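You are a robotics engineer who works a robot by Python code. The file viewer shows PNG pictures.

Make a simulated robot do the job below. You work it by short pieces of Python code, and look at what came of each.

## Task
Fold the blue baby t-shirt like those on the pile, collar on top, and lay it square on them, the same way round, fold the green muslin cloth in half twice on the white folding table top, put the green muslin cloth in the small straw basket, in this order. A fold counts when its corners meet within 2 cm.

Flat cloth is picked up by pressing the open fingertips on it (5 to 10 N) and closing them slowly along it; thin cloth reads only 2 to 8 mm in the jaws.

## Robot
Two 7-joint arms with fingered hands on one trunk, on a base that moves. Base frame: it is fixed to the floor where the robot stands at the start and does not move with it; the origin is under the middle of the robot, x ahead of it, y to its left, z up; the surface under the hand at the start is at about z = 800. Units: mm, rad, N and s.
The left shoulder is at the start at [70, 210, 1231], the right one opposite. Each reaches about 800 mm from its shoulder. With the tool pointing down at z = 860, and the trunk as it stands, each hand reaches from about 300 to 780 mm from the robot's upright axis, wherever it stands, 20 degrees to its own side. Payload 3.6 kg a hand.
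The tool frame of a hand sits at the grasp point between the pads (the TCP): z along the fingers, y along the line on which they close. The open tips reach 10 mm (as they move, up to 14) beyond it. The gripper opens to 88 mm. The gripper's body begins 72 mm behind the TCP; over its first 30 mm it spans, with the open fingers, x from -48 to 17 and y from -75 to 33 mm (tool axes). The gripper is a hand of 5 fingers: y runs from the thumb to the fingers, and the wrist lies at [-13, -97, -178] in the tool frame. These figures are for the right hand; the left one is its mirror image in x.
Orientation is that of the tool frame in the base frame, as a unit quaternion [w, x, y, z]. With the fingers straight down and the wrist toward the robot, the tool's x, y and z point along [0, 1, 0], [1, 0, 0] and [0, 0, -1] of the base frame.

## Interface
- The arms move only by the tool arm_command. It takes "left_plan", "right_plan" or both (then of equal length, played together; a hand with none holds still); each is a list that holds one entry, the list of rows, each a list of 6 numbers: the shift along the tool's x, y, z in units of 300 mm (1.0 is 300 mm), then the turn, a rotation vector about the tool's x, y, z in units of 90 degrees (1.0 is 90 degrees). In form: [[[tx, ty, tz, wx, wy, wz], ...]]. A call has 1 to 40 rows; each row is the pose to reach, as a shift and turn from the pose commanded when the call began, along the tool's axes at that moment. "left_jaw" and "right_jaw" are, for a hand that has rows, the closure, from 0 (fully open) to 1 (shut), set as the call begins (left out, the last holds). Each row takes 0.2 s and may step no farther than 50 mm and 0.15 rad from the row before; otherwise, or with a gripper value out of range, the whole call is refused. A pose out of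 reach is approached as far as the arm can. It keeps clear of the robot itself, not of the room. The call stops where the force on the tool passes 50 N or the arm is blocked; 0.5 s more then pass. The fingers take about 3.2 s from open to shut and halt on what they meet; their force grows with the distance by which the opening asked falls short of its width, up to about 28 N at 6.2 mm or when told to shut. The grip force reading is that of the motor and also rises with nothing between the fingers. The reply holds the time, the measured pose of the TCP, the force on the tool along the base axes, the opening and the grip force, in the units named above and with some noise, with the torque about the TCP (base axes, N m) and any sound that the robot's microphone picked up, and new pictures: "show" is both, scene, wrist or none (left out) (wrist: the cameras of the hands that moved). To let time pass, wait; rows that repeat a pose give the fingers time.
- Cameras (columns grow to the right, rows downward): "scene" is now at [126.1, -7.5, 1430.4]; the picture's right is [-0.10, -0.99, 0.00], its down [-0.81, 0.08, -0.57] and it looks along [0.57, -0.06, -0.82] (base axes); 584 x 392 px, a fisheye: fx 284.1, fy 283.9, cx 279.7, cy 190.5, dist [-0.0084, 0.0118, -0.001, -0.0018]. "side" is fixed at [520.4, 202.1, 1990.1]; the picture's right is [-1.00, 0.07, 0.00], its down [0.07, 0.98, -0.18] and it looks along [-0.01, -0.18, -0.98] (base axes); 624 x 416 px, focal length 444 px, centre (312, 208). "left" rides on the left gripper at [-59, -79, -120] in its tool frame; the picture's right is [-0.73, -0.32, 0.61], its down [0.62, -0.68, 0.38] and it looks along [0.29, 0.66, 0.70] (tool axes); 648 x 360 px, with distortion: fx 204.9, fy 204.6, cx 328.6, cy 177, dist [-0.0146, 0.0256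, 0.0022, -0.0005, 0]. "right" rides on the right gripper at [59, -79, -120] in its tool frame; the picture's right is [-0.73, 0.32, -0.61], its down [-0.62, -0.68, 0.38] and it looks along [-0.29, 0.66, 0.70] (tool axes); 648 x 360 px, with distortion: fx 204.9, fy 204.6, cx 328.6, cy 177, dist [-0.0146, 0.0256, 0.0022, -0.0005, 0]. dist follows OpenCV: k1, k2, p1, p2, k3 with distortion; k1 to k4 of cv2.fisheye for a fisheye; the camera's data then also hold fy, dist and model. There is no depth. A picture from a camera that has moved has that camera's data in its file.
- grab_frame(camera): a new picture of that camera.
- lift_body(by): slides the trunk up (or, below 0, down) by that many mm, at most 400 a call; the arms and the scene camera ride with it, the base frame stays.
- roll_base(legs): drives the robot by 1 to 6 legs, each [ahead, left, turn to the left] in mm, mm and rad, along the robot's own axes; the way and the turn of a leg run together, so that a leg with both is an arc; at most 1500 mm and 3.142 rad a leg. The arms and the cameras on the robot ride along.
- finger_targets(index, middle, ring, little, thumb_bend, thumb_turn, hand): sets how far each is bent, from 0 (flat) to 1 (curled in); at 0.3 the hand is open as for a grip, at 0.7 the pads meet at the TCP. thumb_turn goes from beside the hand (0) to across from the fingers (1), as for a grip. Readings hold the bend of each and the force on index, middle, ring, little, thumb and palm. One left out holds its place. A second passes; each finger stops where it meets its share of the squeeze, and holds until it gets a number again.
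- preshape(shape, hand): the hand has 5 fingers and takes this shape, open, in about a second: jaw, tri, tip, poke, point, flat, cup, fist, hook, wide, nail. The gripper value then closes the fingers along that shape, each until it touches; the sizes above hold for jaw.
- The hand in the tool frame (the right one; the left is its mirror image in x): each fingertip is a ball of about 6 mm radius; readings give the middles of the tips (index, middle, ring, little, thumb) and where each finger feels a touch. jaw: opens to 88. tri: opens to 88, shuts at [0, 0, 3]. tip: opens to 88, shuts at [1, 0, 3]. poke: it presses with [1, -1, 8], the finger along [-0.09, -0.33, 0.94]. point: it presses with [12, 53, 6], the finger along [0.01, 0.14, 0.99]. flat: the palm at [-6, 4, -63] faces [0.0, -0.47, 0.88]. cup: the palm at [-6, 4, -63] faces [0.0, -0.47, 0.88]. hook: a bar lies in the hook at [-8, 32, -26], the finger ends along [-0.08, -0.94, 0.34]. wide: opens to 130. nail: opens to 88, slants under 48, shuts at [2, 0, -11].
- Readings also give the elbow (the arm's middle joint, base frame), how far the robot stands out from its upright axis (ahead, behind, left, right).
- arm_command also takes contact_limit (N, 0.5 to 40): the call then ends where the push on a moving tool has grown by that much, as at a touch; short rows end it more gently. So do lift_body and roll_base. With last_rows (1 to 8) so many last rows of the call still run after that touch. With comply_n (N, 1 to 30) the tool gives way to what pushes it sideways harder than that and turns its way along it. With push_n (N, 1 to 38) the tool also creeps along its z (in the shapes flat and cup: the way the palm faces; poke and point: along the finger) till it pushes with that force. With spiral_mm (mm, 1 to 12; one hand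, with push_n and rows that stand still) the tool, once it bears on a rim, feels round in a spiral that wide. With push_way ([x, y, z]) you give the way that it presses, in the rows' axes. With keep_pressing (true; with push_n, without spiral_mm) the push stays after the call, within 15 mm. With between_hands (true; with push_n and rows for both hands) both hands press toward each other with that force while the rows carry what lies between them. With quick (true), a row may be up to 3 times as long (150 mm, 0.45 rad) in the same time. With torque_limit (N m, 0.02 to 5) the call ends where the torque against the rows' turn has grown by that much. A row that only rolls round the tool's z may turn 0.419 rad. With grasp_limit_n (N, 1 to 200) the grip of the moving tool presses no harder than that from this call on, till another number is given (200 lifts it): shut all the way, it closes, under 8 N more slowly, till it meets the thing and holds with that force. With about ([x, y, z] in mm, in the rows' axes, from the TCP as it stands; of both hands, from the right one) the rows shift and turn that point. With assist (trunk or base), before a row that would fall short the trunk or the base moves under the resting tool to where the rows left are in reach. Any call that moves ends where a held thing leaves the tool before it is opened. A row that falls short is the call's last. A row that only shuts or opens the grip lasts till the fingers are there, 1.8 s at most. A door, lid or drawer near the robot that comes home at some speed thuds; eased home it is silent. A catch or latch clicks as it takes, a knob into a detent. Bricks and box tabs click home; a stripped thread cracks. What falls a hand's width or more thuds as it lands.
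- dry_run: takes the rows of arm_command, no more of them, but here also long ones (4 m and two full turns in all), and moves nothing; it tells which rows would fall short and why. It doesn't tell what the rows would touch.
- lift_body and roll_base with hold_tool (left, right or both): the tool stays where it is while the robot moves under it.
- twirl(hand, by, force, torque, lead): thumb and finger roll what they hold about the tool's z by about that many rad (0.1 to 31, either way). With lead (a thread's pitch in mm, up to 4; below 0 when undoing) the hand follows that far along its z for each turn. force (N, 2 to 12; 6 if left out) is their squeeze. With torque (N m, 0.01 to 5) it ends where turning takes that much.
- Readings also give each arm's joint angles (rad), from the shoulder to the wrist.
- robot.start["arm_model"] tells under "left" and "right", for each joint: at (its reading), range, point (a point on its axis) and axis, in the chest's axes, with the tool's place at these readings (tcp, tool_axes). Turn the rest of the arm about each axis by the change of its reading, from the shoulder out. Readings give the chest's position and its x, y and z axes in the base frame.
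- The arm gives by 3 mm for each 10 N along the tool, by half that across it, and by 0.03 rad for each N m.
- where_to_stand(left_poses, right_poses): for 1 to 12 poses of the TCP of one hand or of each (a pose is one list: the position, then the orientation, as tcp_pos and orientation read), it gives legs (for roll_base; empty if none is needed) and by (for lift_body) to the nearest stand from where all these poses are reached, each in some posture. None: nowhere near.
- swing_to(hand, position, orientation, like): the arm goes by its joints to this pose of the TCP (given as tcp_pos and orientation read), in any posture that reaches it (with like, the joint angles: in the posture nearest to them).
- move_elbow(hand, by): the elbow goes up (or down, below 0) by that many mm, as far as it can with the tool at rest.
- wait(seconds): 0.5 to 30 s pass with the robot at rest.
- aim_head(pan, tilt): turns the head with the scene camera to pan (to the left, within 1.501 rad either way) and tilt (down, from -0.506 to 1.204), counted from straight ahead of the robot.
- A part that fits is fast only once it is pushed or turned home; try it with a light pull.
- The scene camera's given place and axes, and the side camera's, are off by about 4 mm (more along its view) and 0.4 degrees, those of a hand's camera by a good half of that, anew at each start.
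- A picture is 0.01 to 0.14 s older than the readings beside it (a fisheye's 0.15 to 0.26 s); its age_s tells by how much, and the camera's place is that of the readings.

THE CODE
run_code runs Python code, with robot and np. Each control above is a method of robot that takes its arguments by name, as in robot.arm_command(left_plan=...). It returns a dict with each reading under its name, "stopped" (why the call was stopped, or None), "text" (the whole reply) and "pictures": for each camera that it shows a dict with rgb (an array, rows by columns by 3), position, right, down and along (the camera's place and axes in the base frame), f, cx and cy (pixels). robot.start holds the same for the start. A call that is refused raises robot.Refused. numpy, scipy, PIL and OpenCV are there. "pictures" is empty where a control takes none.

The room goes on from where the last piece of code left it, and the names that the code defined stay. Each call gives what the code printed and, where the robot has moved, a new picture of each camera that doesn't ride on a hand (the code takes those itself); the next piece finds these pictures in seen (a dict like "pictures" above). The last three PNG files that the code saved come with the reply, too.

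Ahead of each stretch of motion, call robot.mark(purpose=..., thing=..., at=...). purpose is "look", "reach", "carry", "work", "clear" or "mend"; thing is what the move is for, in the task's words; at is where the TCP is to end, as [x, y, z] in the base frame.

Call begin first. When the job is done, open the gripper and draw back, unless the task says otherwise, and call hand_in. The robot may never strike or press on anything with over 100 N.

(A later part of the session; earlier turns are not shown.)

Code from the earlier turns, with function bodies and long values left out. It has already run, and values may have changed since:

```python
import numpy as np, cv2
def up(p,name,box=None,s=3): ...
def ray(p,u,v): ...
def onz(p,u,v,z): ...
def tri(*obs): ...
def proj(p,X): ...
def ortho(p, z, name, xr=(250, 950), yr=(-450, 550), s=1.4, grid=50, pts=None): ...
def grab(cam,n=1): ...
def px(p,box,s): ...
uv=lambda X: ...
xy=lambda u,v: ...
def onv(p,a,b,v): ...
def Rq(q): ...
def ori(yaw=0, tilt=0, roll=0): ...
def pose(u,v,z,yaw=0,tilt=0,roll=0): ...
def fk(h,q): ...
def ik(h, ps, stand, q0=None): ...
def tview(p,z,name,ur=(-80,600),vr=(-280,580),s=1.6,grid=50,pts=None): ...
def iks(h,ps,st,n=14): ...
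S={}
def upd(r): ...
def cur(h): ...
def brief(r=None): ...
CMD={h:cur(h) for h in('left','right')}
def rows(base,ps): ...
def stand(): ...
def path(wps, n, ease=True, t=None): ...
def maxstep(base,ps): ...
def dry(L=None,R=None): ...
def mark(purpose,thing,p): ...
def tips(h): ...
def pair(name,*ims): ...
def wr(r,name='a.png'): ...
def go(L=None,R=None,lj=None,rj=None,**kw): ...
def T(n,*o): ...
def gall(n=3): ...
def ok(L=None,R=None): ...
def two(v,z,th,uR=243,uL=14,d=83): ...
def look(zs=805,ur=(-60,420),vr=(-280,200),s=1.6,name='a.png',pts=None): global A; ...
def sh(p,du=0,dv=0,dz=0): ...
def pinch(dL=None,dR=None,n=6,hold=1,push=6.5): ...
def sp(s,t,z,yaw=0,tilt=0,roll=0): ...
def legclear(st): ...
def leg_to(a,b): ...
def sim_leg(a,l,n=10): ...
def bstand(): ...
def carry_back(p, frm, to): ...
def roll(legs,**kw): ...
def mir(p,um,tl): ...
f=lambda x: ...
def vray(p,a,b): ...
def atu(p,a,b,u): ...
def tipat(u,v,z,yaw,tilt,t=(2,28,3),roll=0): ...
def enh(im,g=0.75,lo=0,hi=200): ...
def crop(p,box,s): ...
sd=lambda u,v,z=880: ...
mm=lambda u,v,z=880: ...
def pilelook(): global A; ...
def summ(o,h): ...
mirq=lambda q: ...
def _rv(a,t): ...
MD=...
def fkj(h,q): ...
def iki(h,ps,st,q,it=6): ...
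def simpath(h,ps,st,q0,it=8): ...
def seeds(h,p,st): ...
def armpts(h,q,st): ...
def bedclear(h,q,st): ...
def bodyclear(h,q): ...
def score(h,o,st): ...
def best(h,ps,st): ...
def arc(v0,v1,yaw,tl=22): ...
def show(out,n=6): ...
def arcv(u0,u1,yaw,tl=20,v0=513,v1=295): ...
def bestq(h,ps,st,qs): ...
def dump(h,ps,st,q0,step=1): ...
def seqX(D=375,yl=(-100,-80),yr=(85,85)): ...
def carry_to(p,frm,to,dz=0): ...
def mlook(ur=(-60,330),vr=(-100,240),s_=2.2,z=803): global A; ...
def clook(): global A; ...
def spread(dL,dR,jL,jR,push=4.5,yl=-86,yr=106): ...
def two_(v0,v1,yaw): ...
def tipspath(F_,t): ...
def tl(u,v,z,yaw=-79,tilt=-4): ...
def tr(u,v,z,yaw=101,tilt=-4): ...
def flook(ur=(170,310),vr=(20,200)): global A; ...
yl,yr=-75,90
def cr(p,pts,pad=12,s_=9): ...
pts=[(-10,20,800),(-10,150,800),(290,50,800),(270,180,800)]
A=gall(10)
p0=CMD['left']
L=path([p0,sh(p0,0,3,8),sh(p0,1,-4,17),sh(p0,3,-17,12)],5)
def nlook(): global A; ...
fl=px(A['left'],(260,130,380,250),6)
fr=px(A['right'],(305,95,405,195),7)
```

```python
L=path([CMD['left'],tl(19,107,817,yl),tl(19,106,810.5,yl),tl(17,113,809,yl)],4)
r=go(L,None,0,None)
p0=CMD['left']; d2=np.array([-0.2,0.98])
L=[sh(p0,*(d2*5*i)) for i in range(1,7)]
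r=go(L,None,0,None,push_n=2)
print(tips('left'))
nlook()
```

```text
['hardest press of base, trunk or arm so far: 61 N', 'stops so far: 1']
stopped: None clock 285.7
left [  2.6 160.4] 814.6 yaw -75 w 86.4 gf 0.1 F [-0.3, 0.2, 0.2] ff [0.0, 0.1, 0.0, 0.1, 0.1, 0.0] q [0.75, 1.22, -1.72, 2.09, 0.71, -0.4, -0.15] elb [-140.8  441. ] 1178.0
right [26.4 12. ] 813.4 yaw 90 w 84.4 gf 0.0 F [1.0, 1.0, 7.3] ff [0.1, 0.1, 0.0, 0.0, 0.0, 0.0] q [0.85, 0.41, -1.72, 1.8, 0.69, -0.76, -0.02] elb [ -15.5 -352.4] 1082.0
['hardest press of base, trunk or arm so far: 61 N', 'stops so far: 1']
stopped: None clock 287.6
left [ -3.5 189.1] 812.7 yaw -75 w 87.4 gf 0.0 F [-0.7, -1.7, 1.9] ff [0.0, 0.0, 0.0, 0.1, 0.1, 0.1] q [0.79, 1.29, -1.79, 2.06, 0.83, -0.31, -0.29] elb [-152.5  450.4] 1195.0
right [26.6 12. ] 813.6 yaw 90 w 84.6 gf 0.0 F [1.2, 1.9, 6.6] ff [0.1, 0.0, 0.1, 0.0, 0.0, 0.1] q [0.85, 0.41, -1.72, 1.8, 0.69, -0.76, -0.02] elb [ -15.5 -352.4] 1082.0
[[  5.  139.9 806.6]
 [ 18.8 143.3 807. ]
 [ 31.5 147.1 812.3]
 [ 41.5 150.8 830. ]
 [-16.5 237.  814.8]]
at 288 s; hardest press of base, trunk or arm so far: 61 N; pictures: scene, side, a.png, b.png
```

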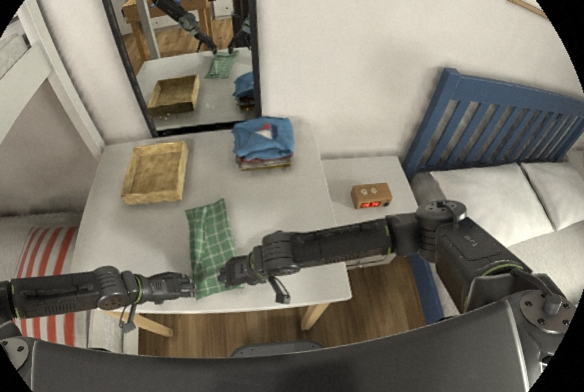

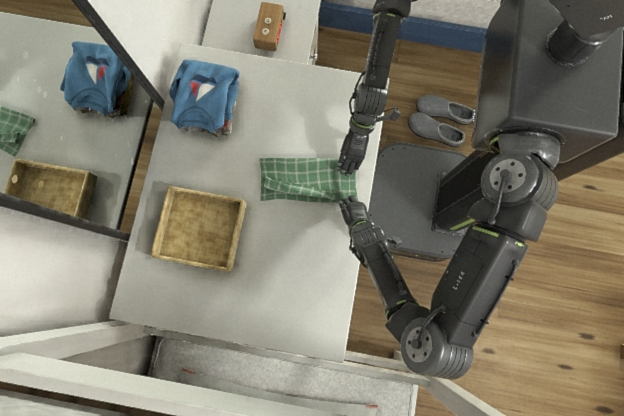

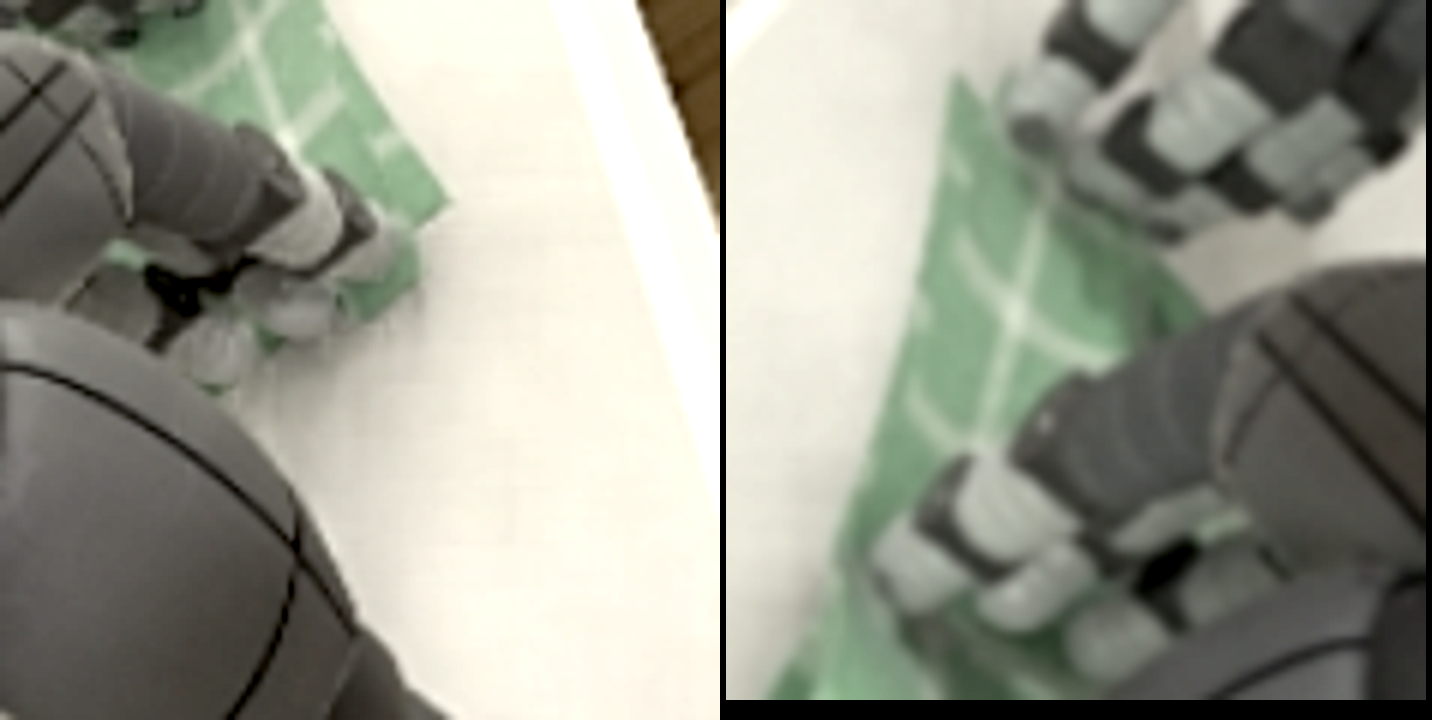

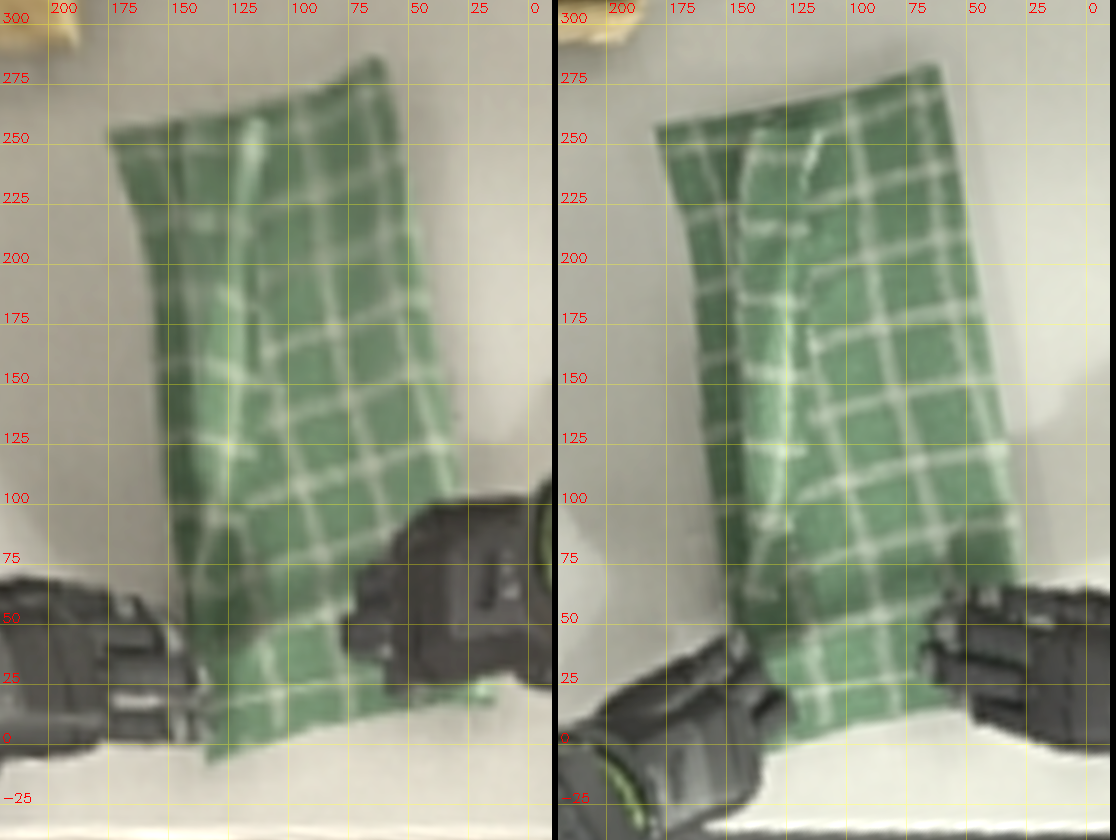

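```python
st=(*bstand(),S['chest position'][2]); qL=S['left_joint angles']
print(np.round(MD['left']['rg'],2))
for y1,y2 in((-90,-85),(-100,-95),(-105,-105),(-95,-80)):
    L=path([CMD['left'],tl(35,137,811,-82),tl(70,138,810,y1),tl(150,149,810,(y1+y2)/2),tl(245,160,810,y2)],16,ease=False)
    o=simpath('left',L,st,qL); print(y1,y2,summ(o,'left'),np.round(o[-1][0],2),np.round(score('left',o,st),2))
```

```text
[[-1.15  2.97]
 [-0.4   2.57]
 [-2.57  2.57]
 [ 0.03  2.51]
 [-2.86  2.86]
 [-1.41  1.41]
 [-3.    3.  ]]
-90 -85 err 0 marg 0.50(j4) elb v 347..448 z 1159..1200 u -141..-18 [ 1.08  0.72 -1.68  1.01  2.17 -0.78 -1.64] [  0.27  54.4  196.89]
-100 -95 err 0 marg 0.47(j6) elb v 323..446 z 1153..1201 u -136..-3 [ 1.08  0.63 -1.67  0.83  2.24 -0.95 -1.87] [  0.28  55.61 200.17]
-105 -105 err 0 marg 0.28(j6) elb v 286..446 z 1146..1202 u -135..14 [ 1.09  0.5  -1.66  0.57  2.27 -1.14 -2.1 ] [  0.12  56.15 188.05]
-95 -80 err 0 marg 0.50(j4) elb v 356..447 z 1163..1201 u -139..-23 [ 1.09  0.76 -1.72  1.09  2.15 -0.69 -1.52] [  0.27  54.96 198.47]
at 288 s; hardest press of base, trunk or arm so far: 61 N; pictures: none, as the robot has not moved
```

```python
L=path([CMD['left'],tl(18,139,812,-79),tl(40,134,811.5,-88),tl(72,136,810,-98),tl(125,143,810,-98)],12)
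if ok(L):
    mark('mend','green muslin cloth',L[-1]); r=go(L,None,0,None)
    print(tips('left')); nlook()
```

```text
['hardest press of base, trunk or arm so far: 61 N', 'stops so far: 1']
stopped: None clock 290.8
left [129.6 191.9] 816.3 yaw -98 w 86.9 gf 0.1 F [0.4, -0.1, -0.1] ff [0.1, 0.0, 0.0, 0.1, 0.0, 0.1] q [1.07, 0.99, -1.79, 1.55, 1.99, -0.65, -1.59] elb [-63.4 403.7] 1181.0
right [26.9 11.7] 813.6 yaw 91 w 84.7 gf 0.0 F [0.2, 0.5, 6.5] ff [0.1, 0.0, 0.0, 0.0, 0.1, 0.1] q [0.85, 0.41, -1.72, 1.8, 0.69, -0.77, -0.02] elb [ -15.5 -352.4] 1082.0
[[118.1 145.6 809.1]
 [132.1 141.  810.7]
 [145.3 139.5 816. ]
 [155.9 139.1 833.8]
 [136.5 241.  818.3]]
at 291 s; hardest press of base, trunk or arm so far: 61 N; pictures: scene, side, a.png, b.png
```

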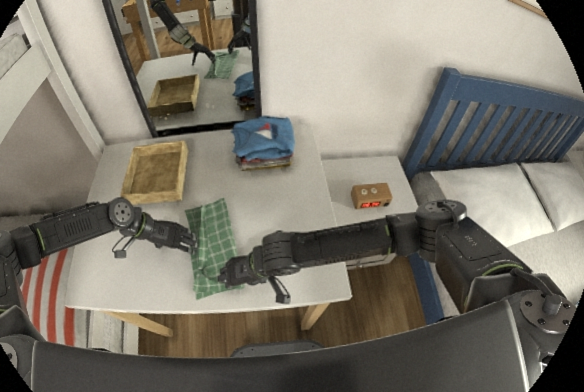

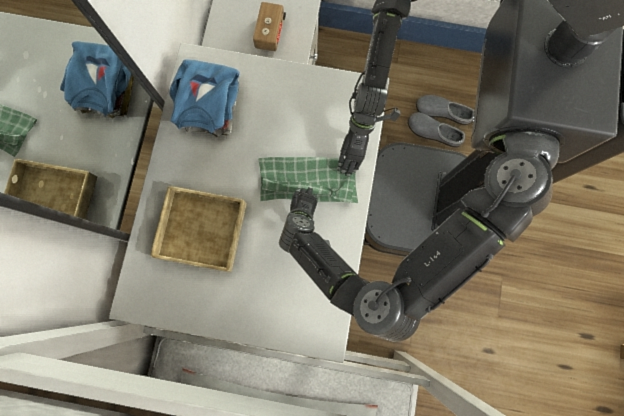

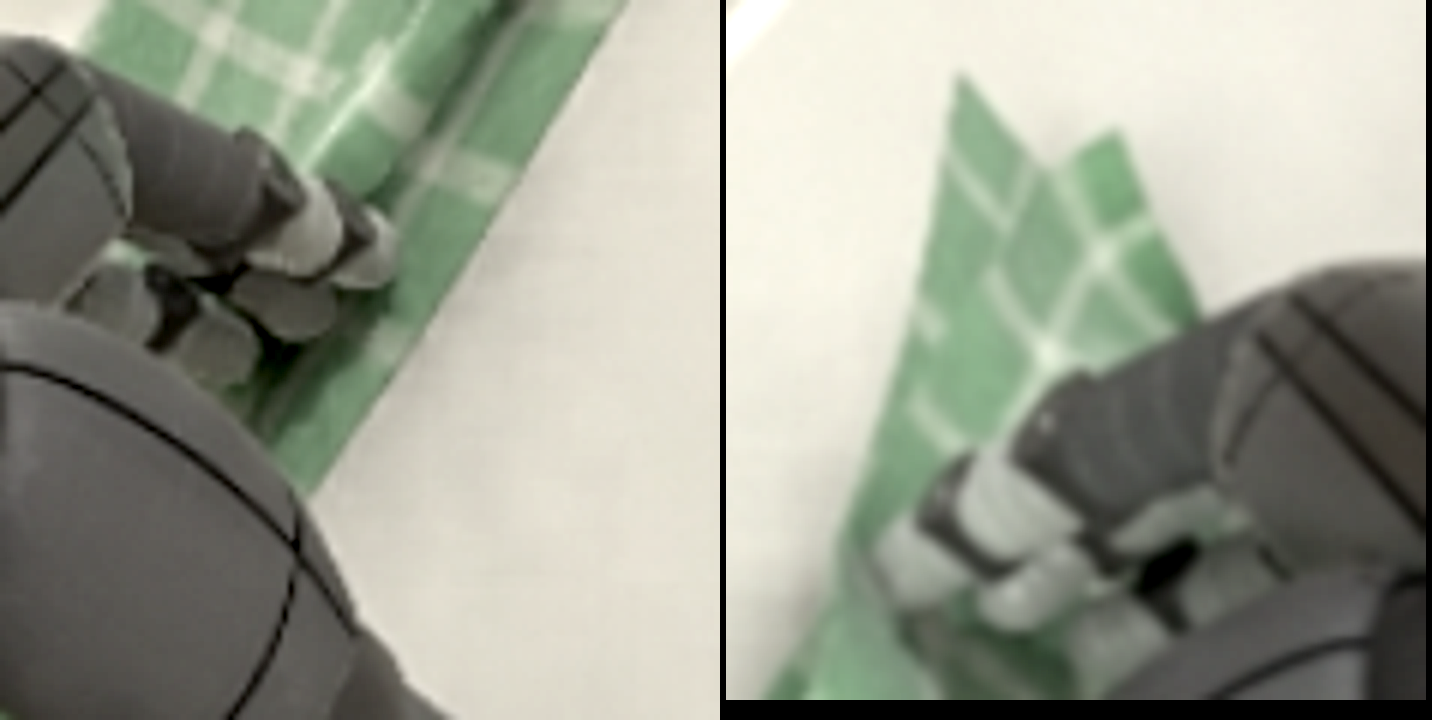

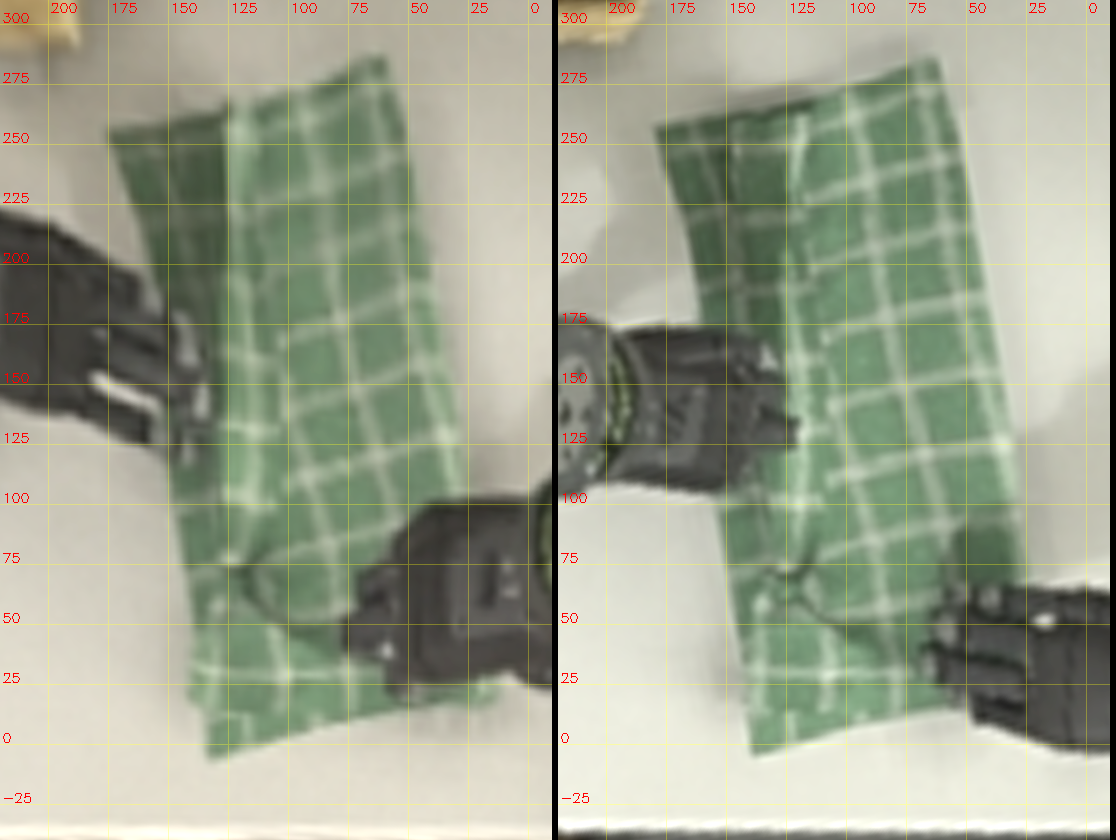

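```python
A=gall(8)
pair('a.png',enh(crop(A['left'],(250,20,520,230),4),0.8,20,200))
pair('b.png',enh(tview(A['left'],806,None,(-30,170),(20,180),5,grid=10),0.8,30,200),enh(tview(A['right'],806,None,(-30,170),(20,180),5,grid=10),0.9,30,200))
i1,b1=cr(A['scene'],pts,8,7); i2,b2=cr(A['side'],pts,8,7)
pair('c.png',enh(i1,0.9,20,200),enh(i2,0.9,20,220))
```

```text
at 291 s; hardest press of base, trunk or arm so far: 61 N; pictures: a.png, b.png, c.png
```

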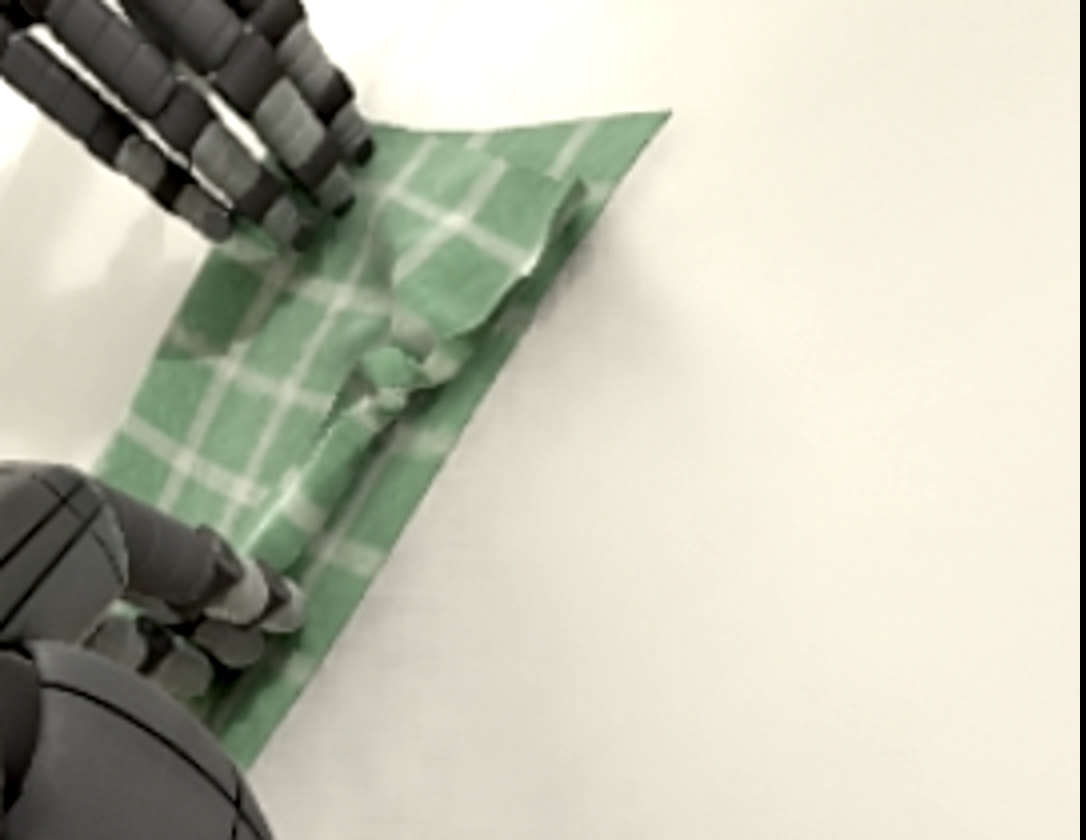

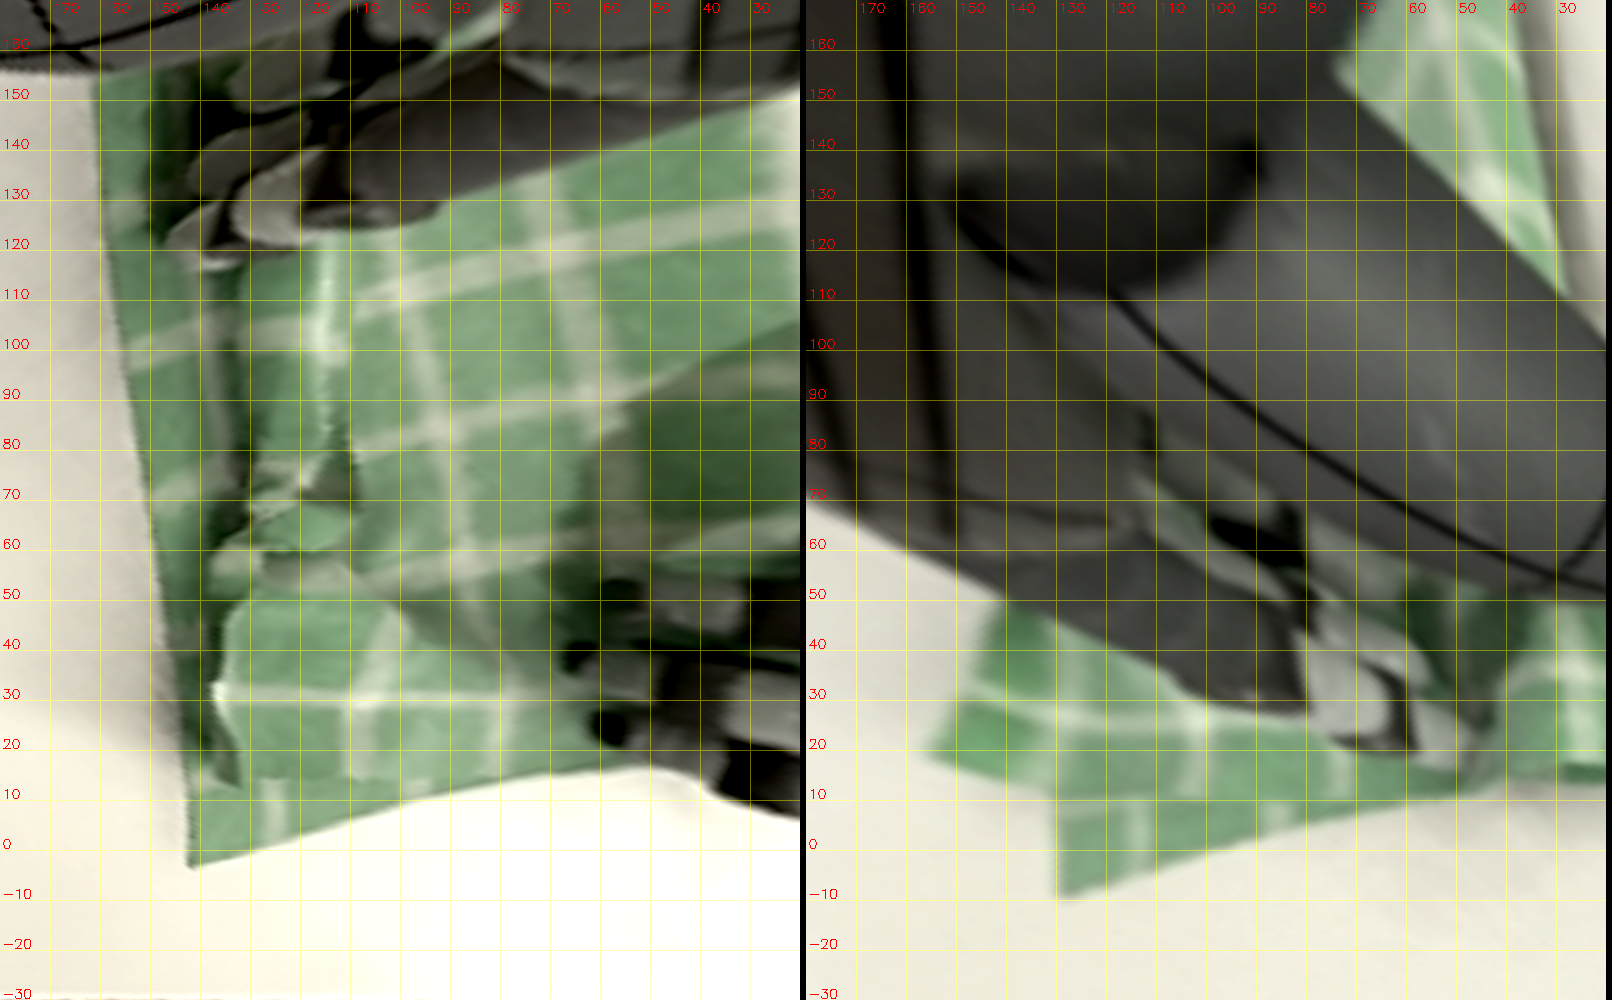

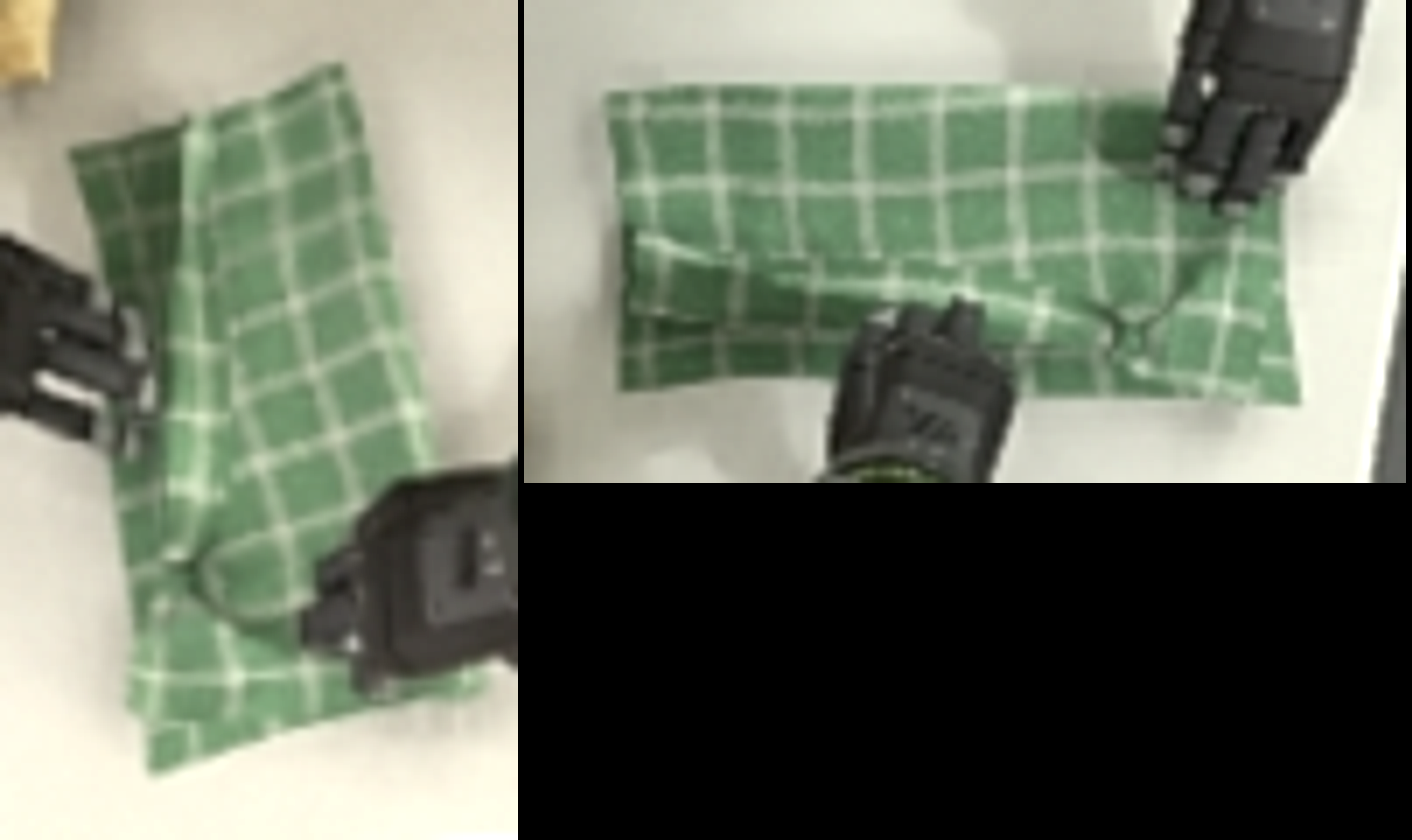

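```python
def station(Lp,Rp,n=7,hl=14,hr=14):
    L=path([CMD['left'],sh(CMD['left'],0,0,hl),sh(Lp,0,0,hl-4),Lp],n)
    R=path([CMD['right'],sh(CMD['right'],0,0,hr),sh(Rp,0,0,hr-2),Rp],n)
    if not ok(L,R): raise Exception('no')
    mark('mend','green muslin cloth',L[-1]); go(L,R,0,0)
    go(None,[CMD['right']]*3,None,0,push_n=7,keep_pressing=True)
    print(tips('left')[:3],tips('right')[:2])
def slook(ur,vr=(60,190),z=806):
    global A
    A=gall(6)
    pair('a.png',enh(crop(A['left'],(250,70,450,270),4),0.75,20,190),enh(tview(A['left'],z,None,ur,vr,5,grid=10),0.8,30,200))
    pair('b.png',enh(tview(A['scene'],805,None,(-40,310),(-10,220),2.4,grid=25),0.9,0,230),enh(tview(A['side'],805,None,(-40,310),(-10,220),2.4,grid=25),0.9,0,230))
station(tl(108,107,816,-88),tr(112,63,810,90),8)
slook((-20,150))
```

```text
['hardest press of base, trunk or arm so far: 61 N', 'stops so far: 1']
stopped: None clock 293.0
left [103.6 156.9] 822.0 yaw -88 w 86.9 gf 0.0 F [-0.2, 0.0, 0.2] ff [0.0, 0.1, 0.0, 0.0, 0.0, 0.0] q [1.16, 1.0, -1.96, 1.76, 1.68, -0.42, -1.07] elb [-62.4 408.1] 1194.0
right [110.5  13.9] 814.8 yaw 91 w 87.4 gf 0.1 F [0.2, 0.4, 0.4] ff [0.1, 0.0, 0.0, 0.0, 0.1, 0.1] q [0.97, 0.33, -1.7, 1.54, 1.03, -0.68, -0.3] elb [  12.6 -328.9] 1106.0
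right off the last row by 4.3
['hardest press of base, trunk or arm so far: 61 N', 'stops so far: 1']
stopped: None clock 294.1
left [103.2 156. ] 821.9 yaw -89 w 86.9 gf 0.0 F [-0.2, -0.1, -0.3] ff [0.0, 0.0, 0.0, 0.1, 0.1, 0.0] q [1.16, 1.0, -1.96, 1.76, 1.69, -0.43, -1.08] elb [-61.2 407.4] 1194.0
right [110.4  13.5] 812.0 yaw 91 w 87.5 gf 0.1 F [-1.6, -1.4, 11.0] ff [0.1, 0.1, 0.1, 0.0, 0.1, 0.1] q [0.96, 0.33, -1.7, 1.52, 1.04, -0.66, -0.33] elb [  10.7 -329.3] 1104.0
[[ 99.7 108.4 814.6]
 [114.3 106.2 816.1]
 [127.5 107.  821.5]] [[105.7  61.1 805.9]
 [119.2  63.6 806.4]]
at 294 s; hardest press of base, trunk or arm so far: 61 N; pictures: scene, side, a.png, b.png
```

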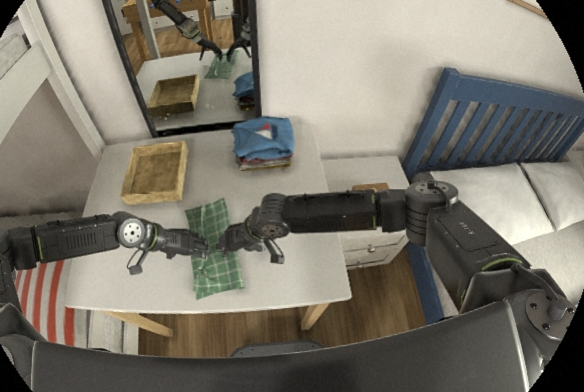

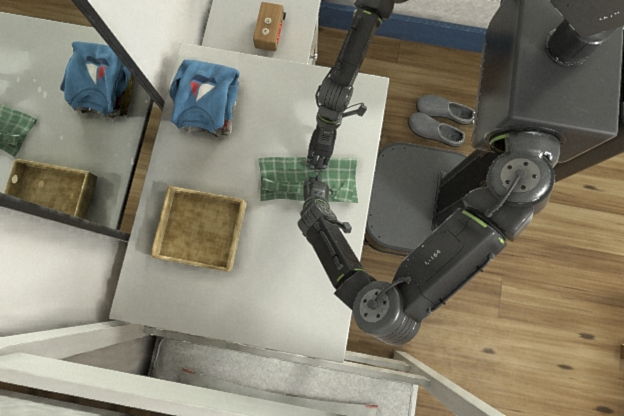

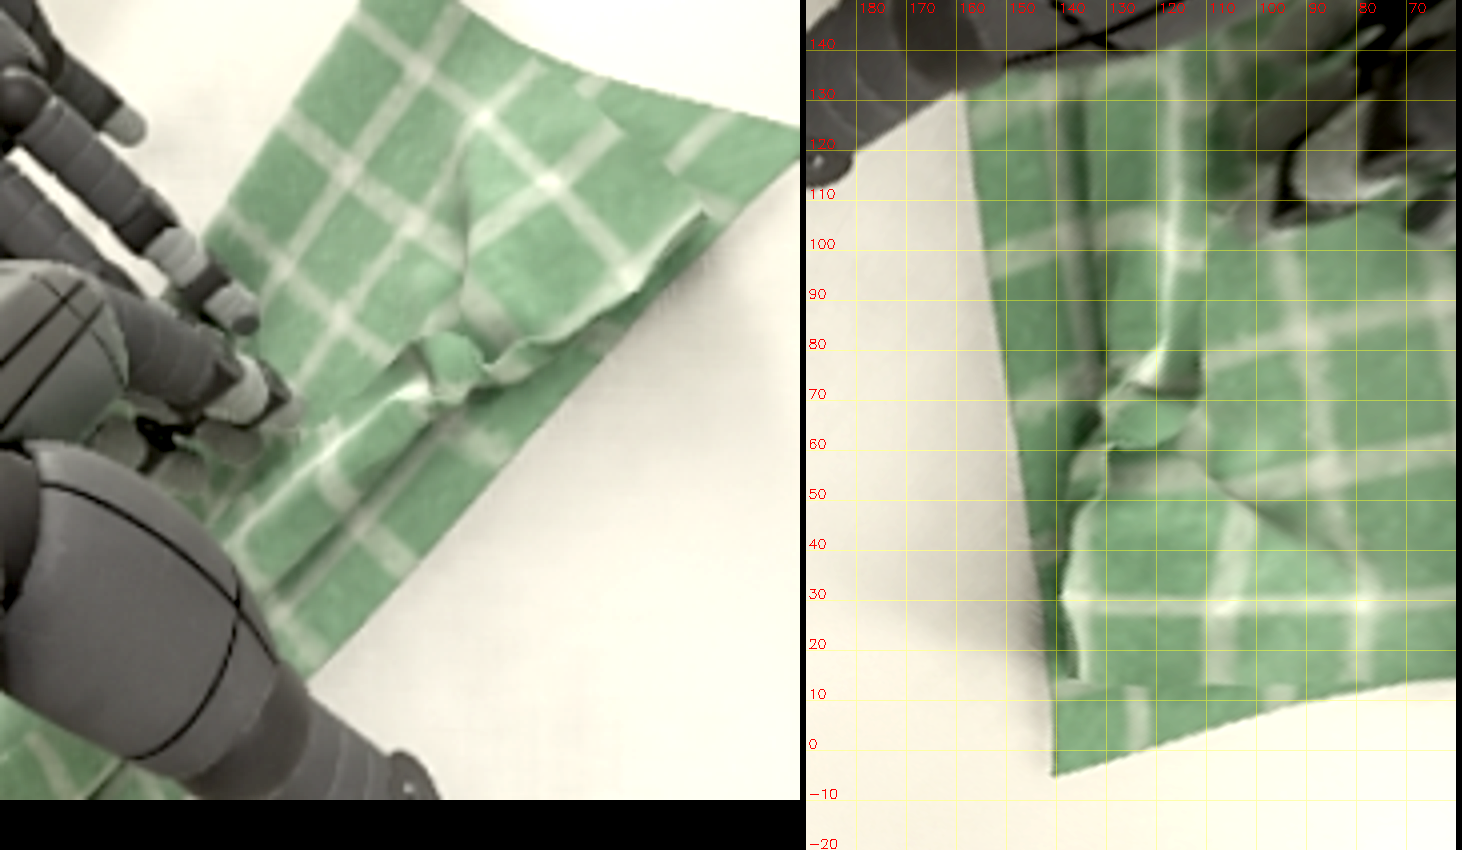

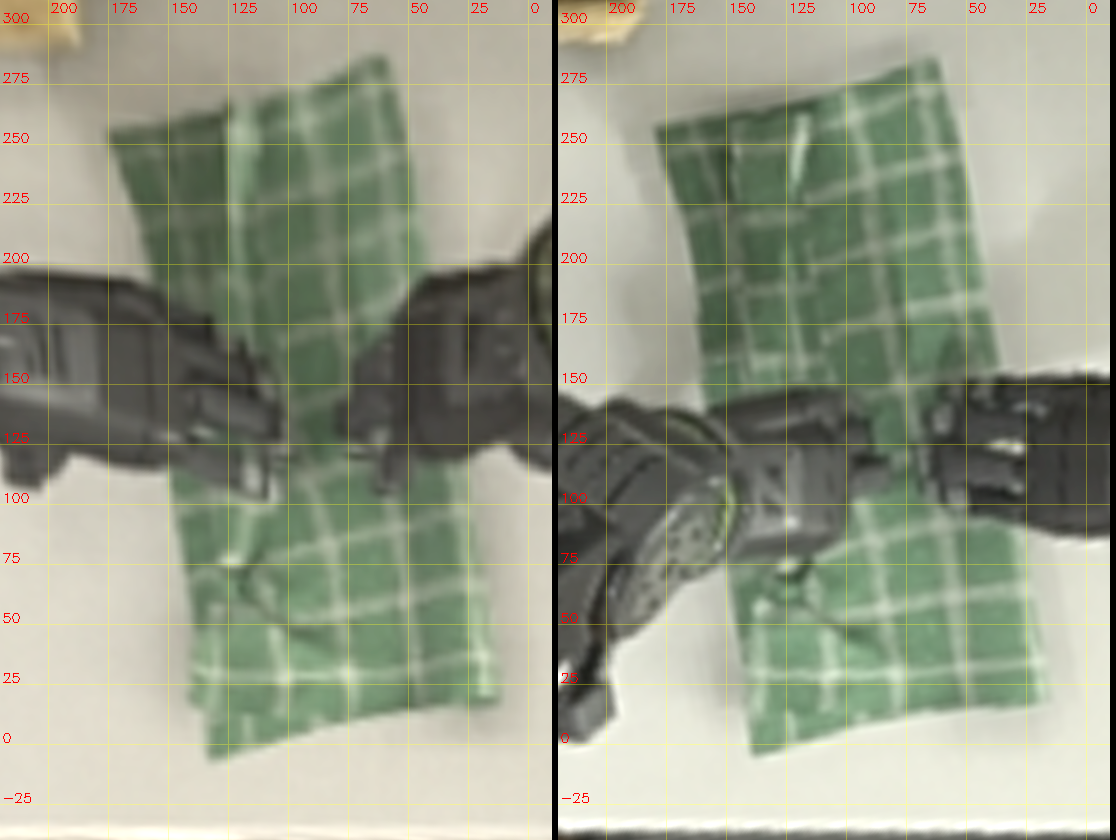

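```python
def stroke(d_,n,step=5.5,dz=-7,push=2.5,pre=(0,-1)):
    p0=sh(CMD['left'],pre[0],pre[1],dz); d_=np.array(d_)/np.linalg.norm(d_)
    go(path([CMD['left'],p0],2),None,0,None)
    go([sh(p0,*(d_*step*i)) for i in range(0,n+1)],None,0,None,push_n=push)
    print(tips('left')[:3])
stroke((-0.12,1),8,dz=-7)
slook((-20,150))
```

```text
['hardest press of base, trunk or arm so far: 61 N', 'stops so far: 1']
stopped: None clock 295.0
left [103.6 155.4] 814.8 yaw -88 w 86.9 gf 0.1 F [-0.1, -0.2, 0.1] ff [0.0, 0.0, 0.0, 0.1, 0.0, 0.0] q [1.14, 0.99, -1.96, 1.74, 1.69, -0.42, -1.09] elb [-59.5 404.7] 1189.0
right [110.4  13.3] 812.5 yaw 91 w 87.6 gf 0.0 F [-0.2, -0.2, 7.8] ff [0.0, 0.0, 0.0, 0.0, 0.1, 0.0] q [0.96, 0.33, -1.7, 1.53, 1.03, -0.66, -0.32] elb [  10.9 -330.3] 1104.0
['hardest press of base, trunk or arm so far: 61 N', 'stops so far: 1']
stopped: None clock 297.3
left [ 98.5 198. ] 813.1 yaw -89 w 86.2 gf 0.3 F [0.2, -1.0, 1.9] ff [0.0, 0.1, 0.0, 0.0, 0.1, 0.0] q [1.07, 1.08, -1.87, 1.7, 1.86, -0.47, -1.34] elb [-86.5 421.6] 1190.0
right [110.3  13.3] 812.4 yaw 91 w 85.0 gf 0.2 F [0.1, -0.2, 7.2] ff [0.0, 0.0, 0.1, 0.0, 0.1, 0.0] q [0.96, 0.33, -1.7, 1.53, 1.03, -0.66, -0.32] elb [  10.7 -329.3] 1104.0
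[[ 95.8 149.1 806.8]
 [109.6 148.2 807.5]
 [122.8 149.  812.9]]
at 297 s; hardest press of base, trunk or arm so far: 61 N; pictures: scene, side, a.png, b.png
```

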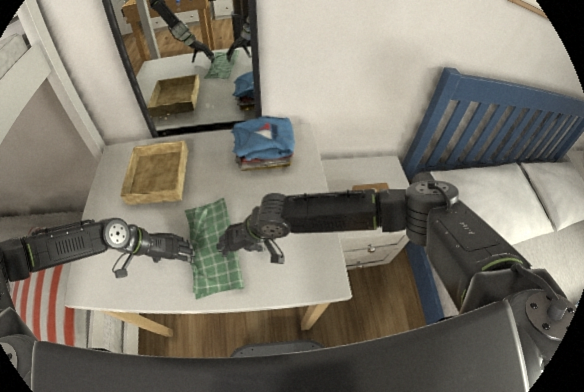

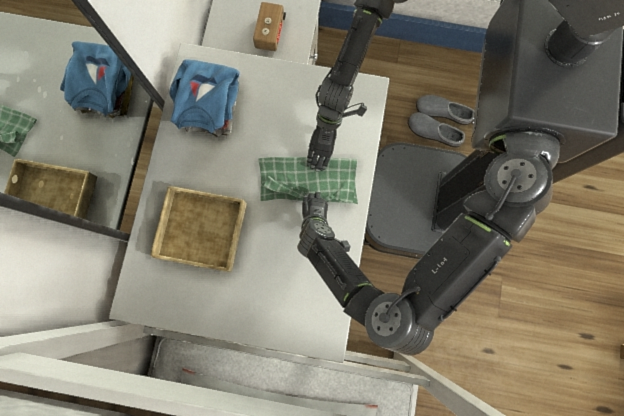

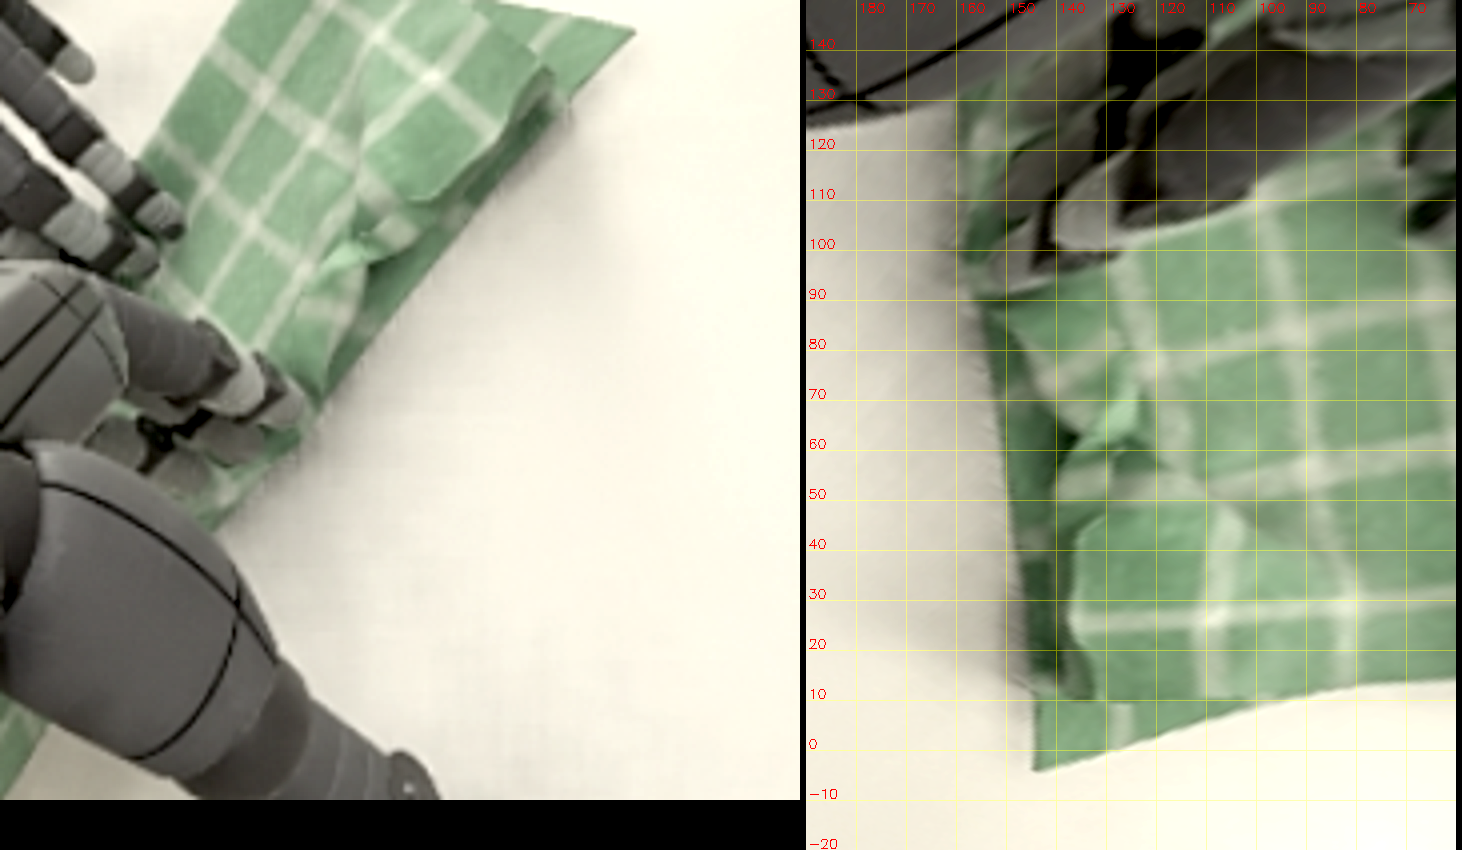

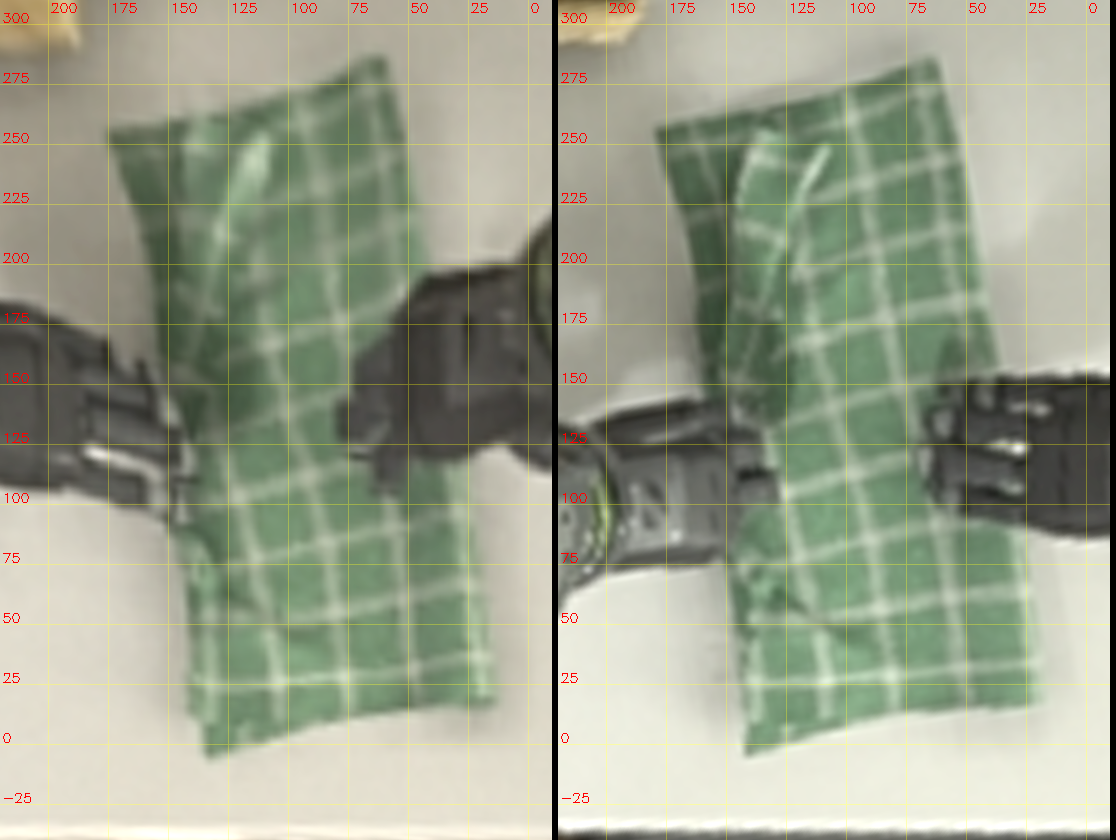

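```python
p0=CMD['left']
L=path([p0,sh(p0,0,3,9),sh(p0,0,-6,20),tl(98,124,820,-80)],5)
r=go(L,None,0,None); print(tips('left')[:3])
slook((-20,150))
```

```text
['hardest press of base, trunk or arm so far: 61 N', 'stops so far: 1']
stopped: None clock 298.9
left [ 87.7 173.4] 825.2 yaw -81 w 88.0 gf 0.1 F [0.2, 0.5, -0.5] ff [0.0, 0.0, 0.0, 0.1, 0.1, 0.0] q [1.13, 1.09, -1.96, 1.85, 1.45, -0.37, -0.78] elb [-83.8 423.3] 1199.0
right [110.2  13.4] 812.5 yaw 91 w 85.4 gf 0.0 F [-0.4, 0.1, 7.6] ff [0.0, 0.0, 0.0, 0.1, 0.1, 0.0] q [0.96, 0.33, -1.7, 1.53, 1.03, -0.66, -0.32] elb [  10.9 -330.3] 1104.0
[[ 91.8 124.7 818.6]
 [105.7 125.7 819.3]
 [118.7 128.3 824.6]]
at 299 s; hardest press of base, trunk or arm so far: 61 N; pictures: scene, side, a.png, b.png
```

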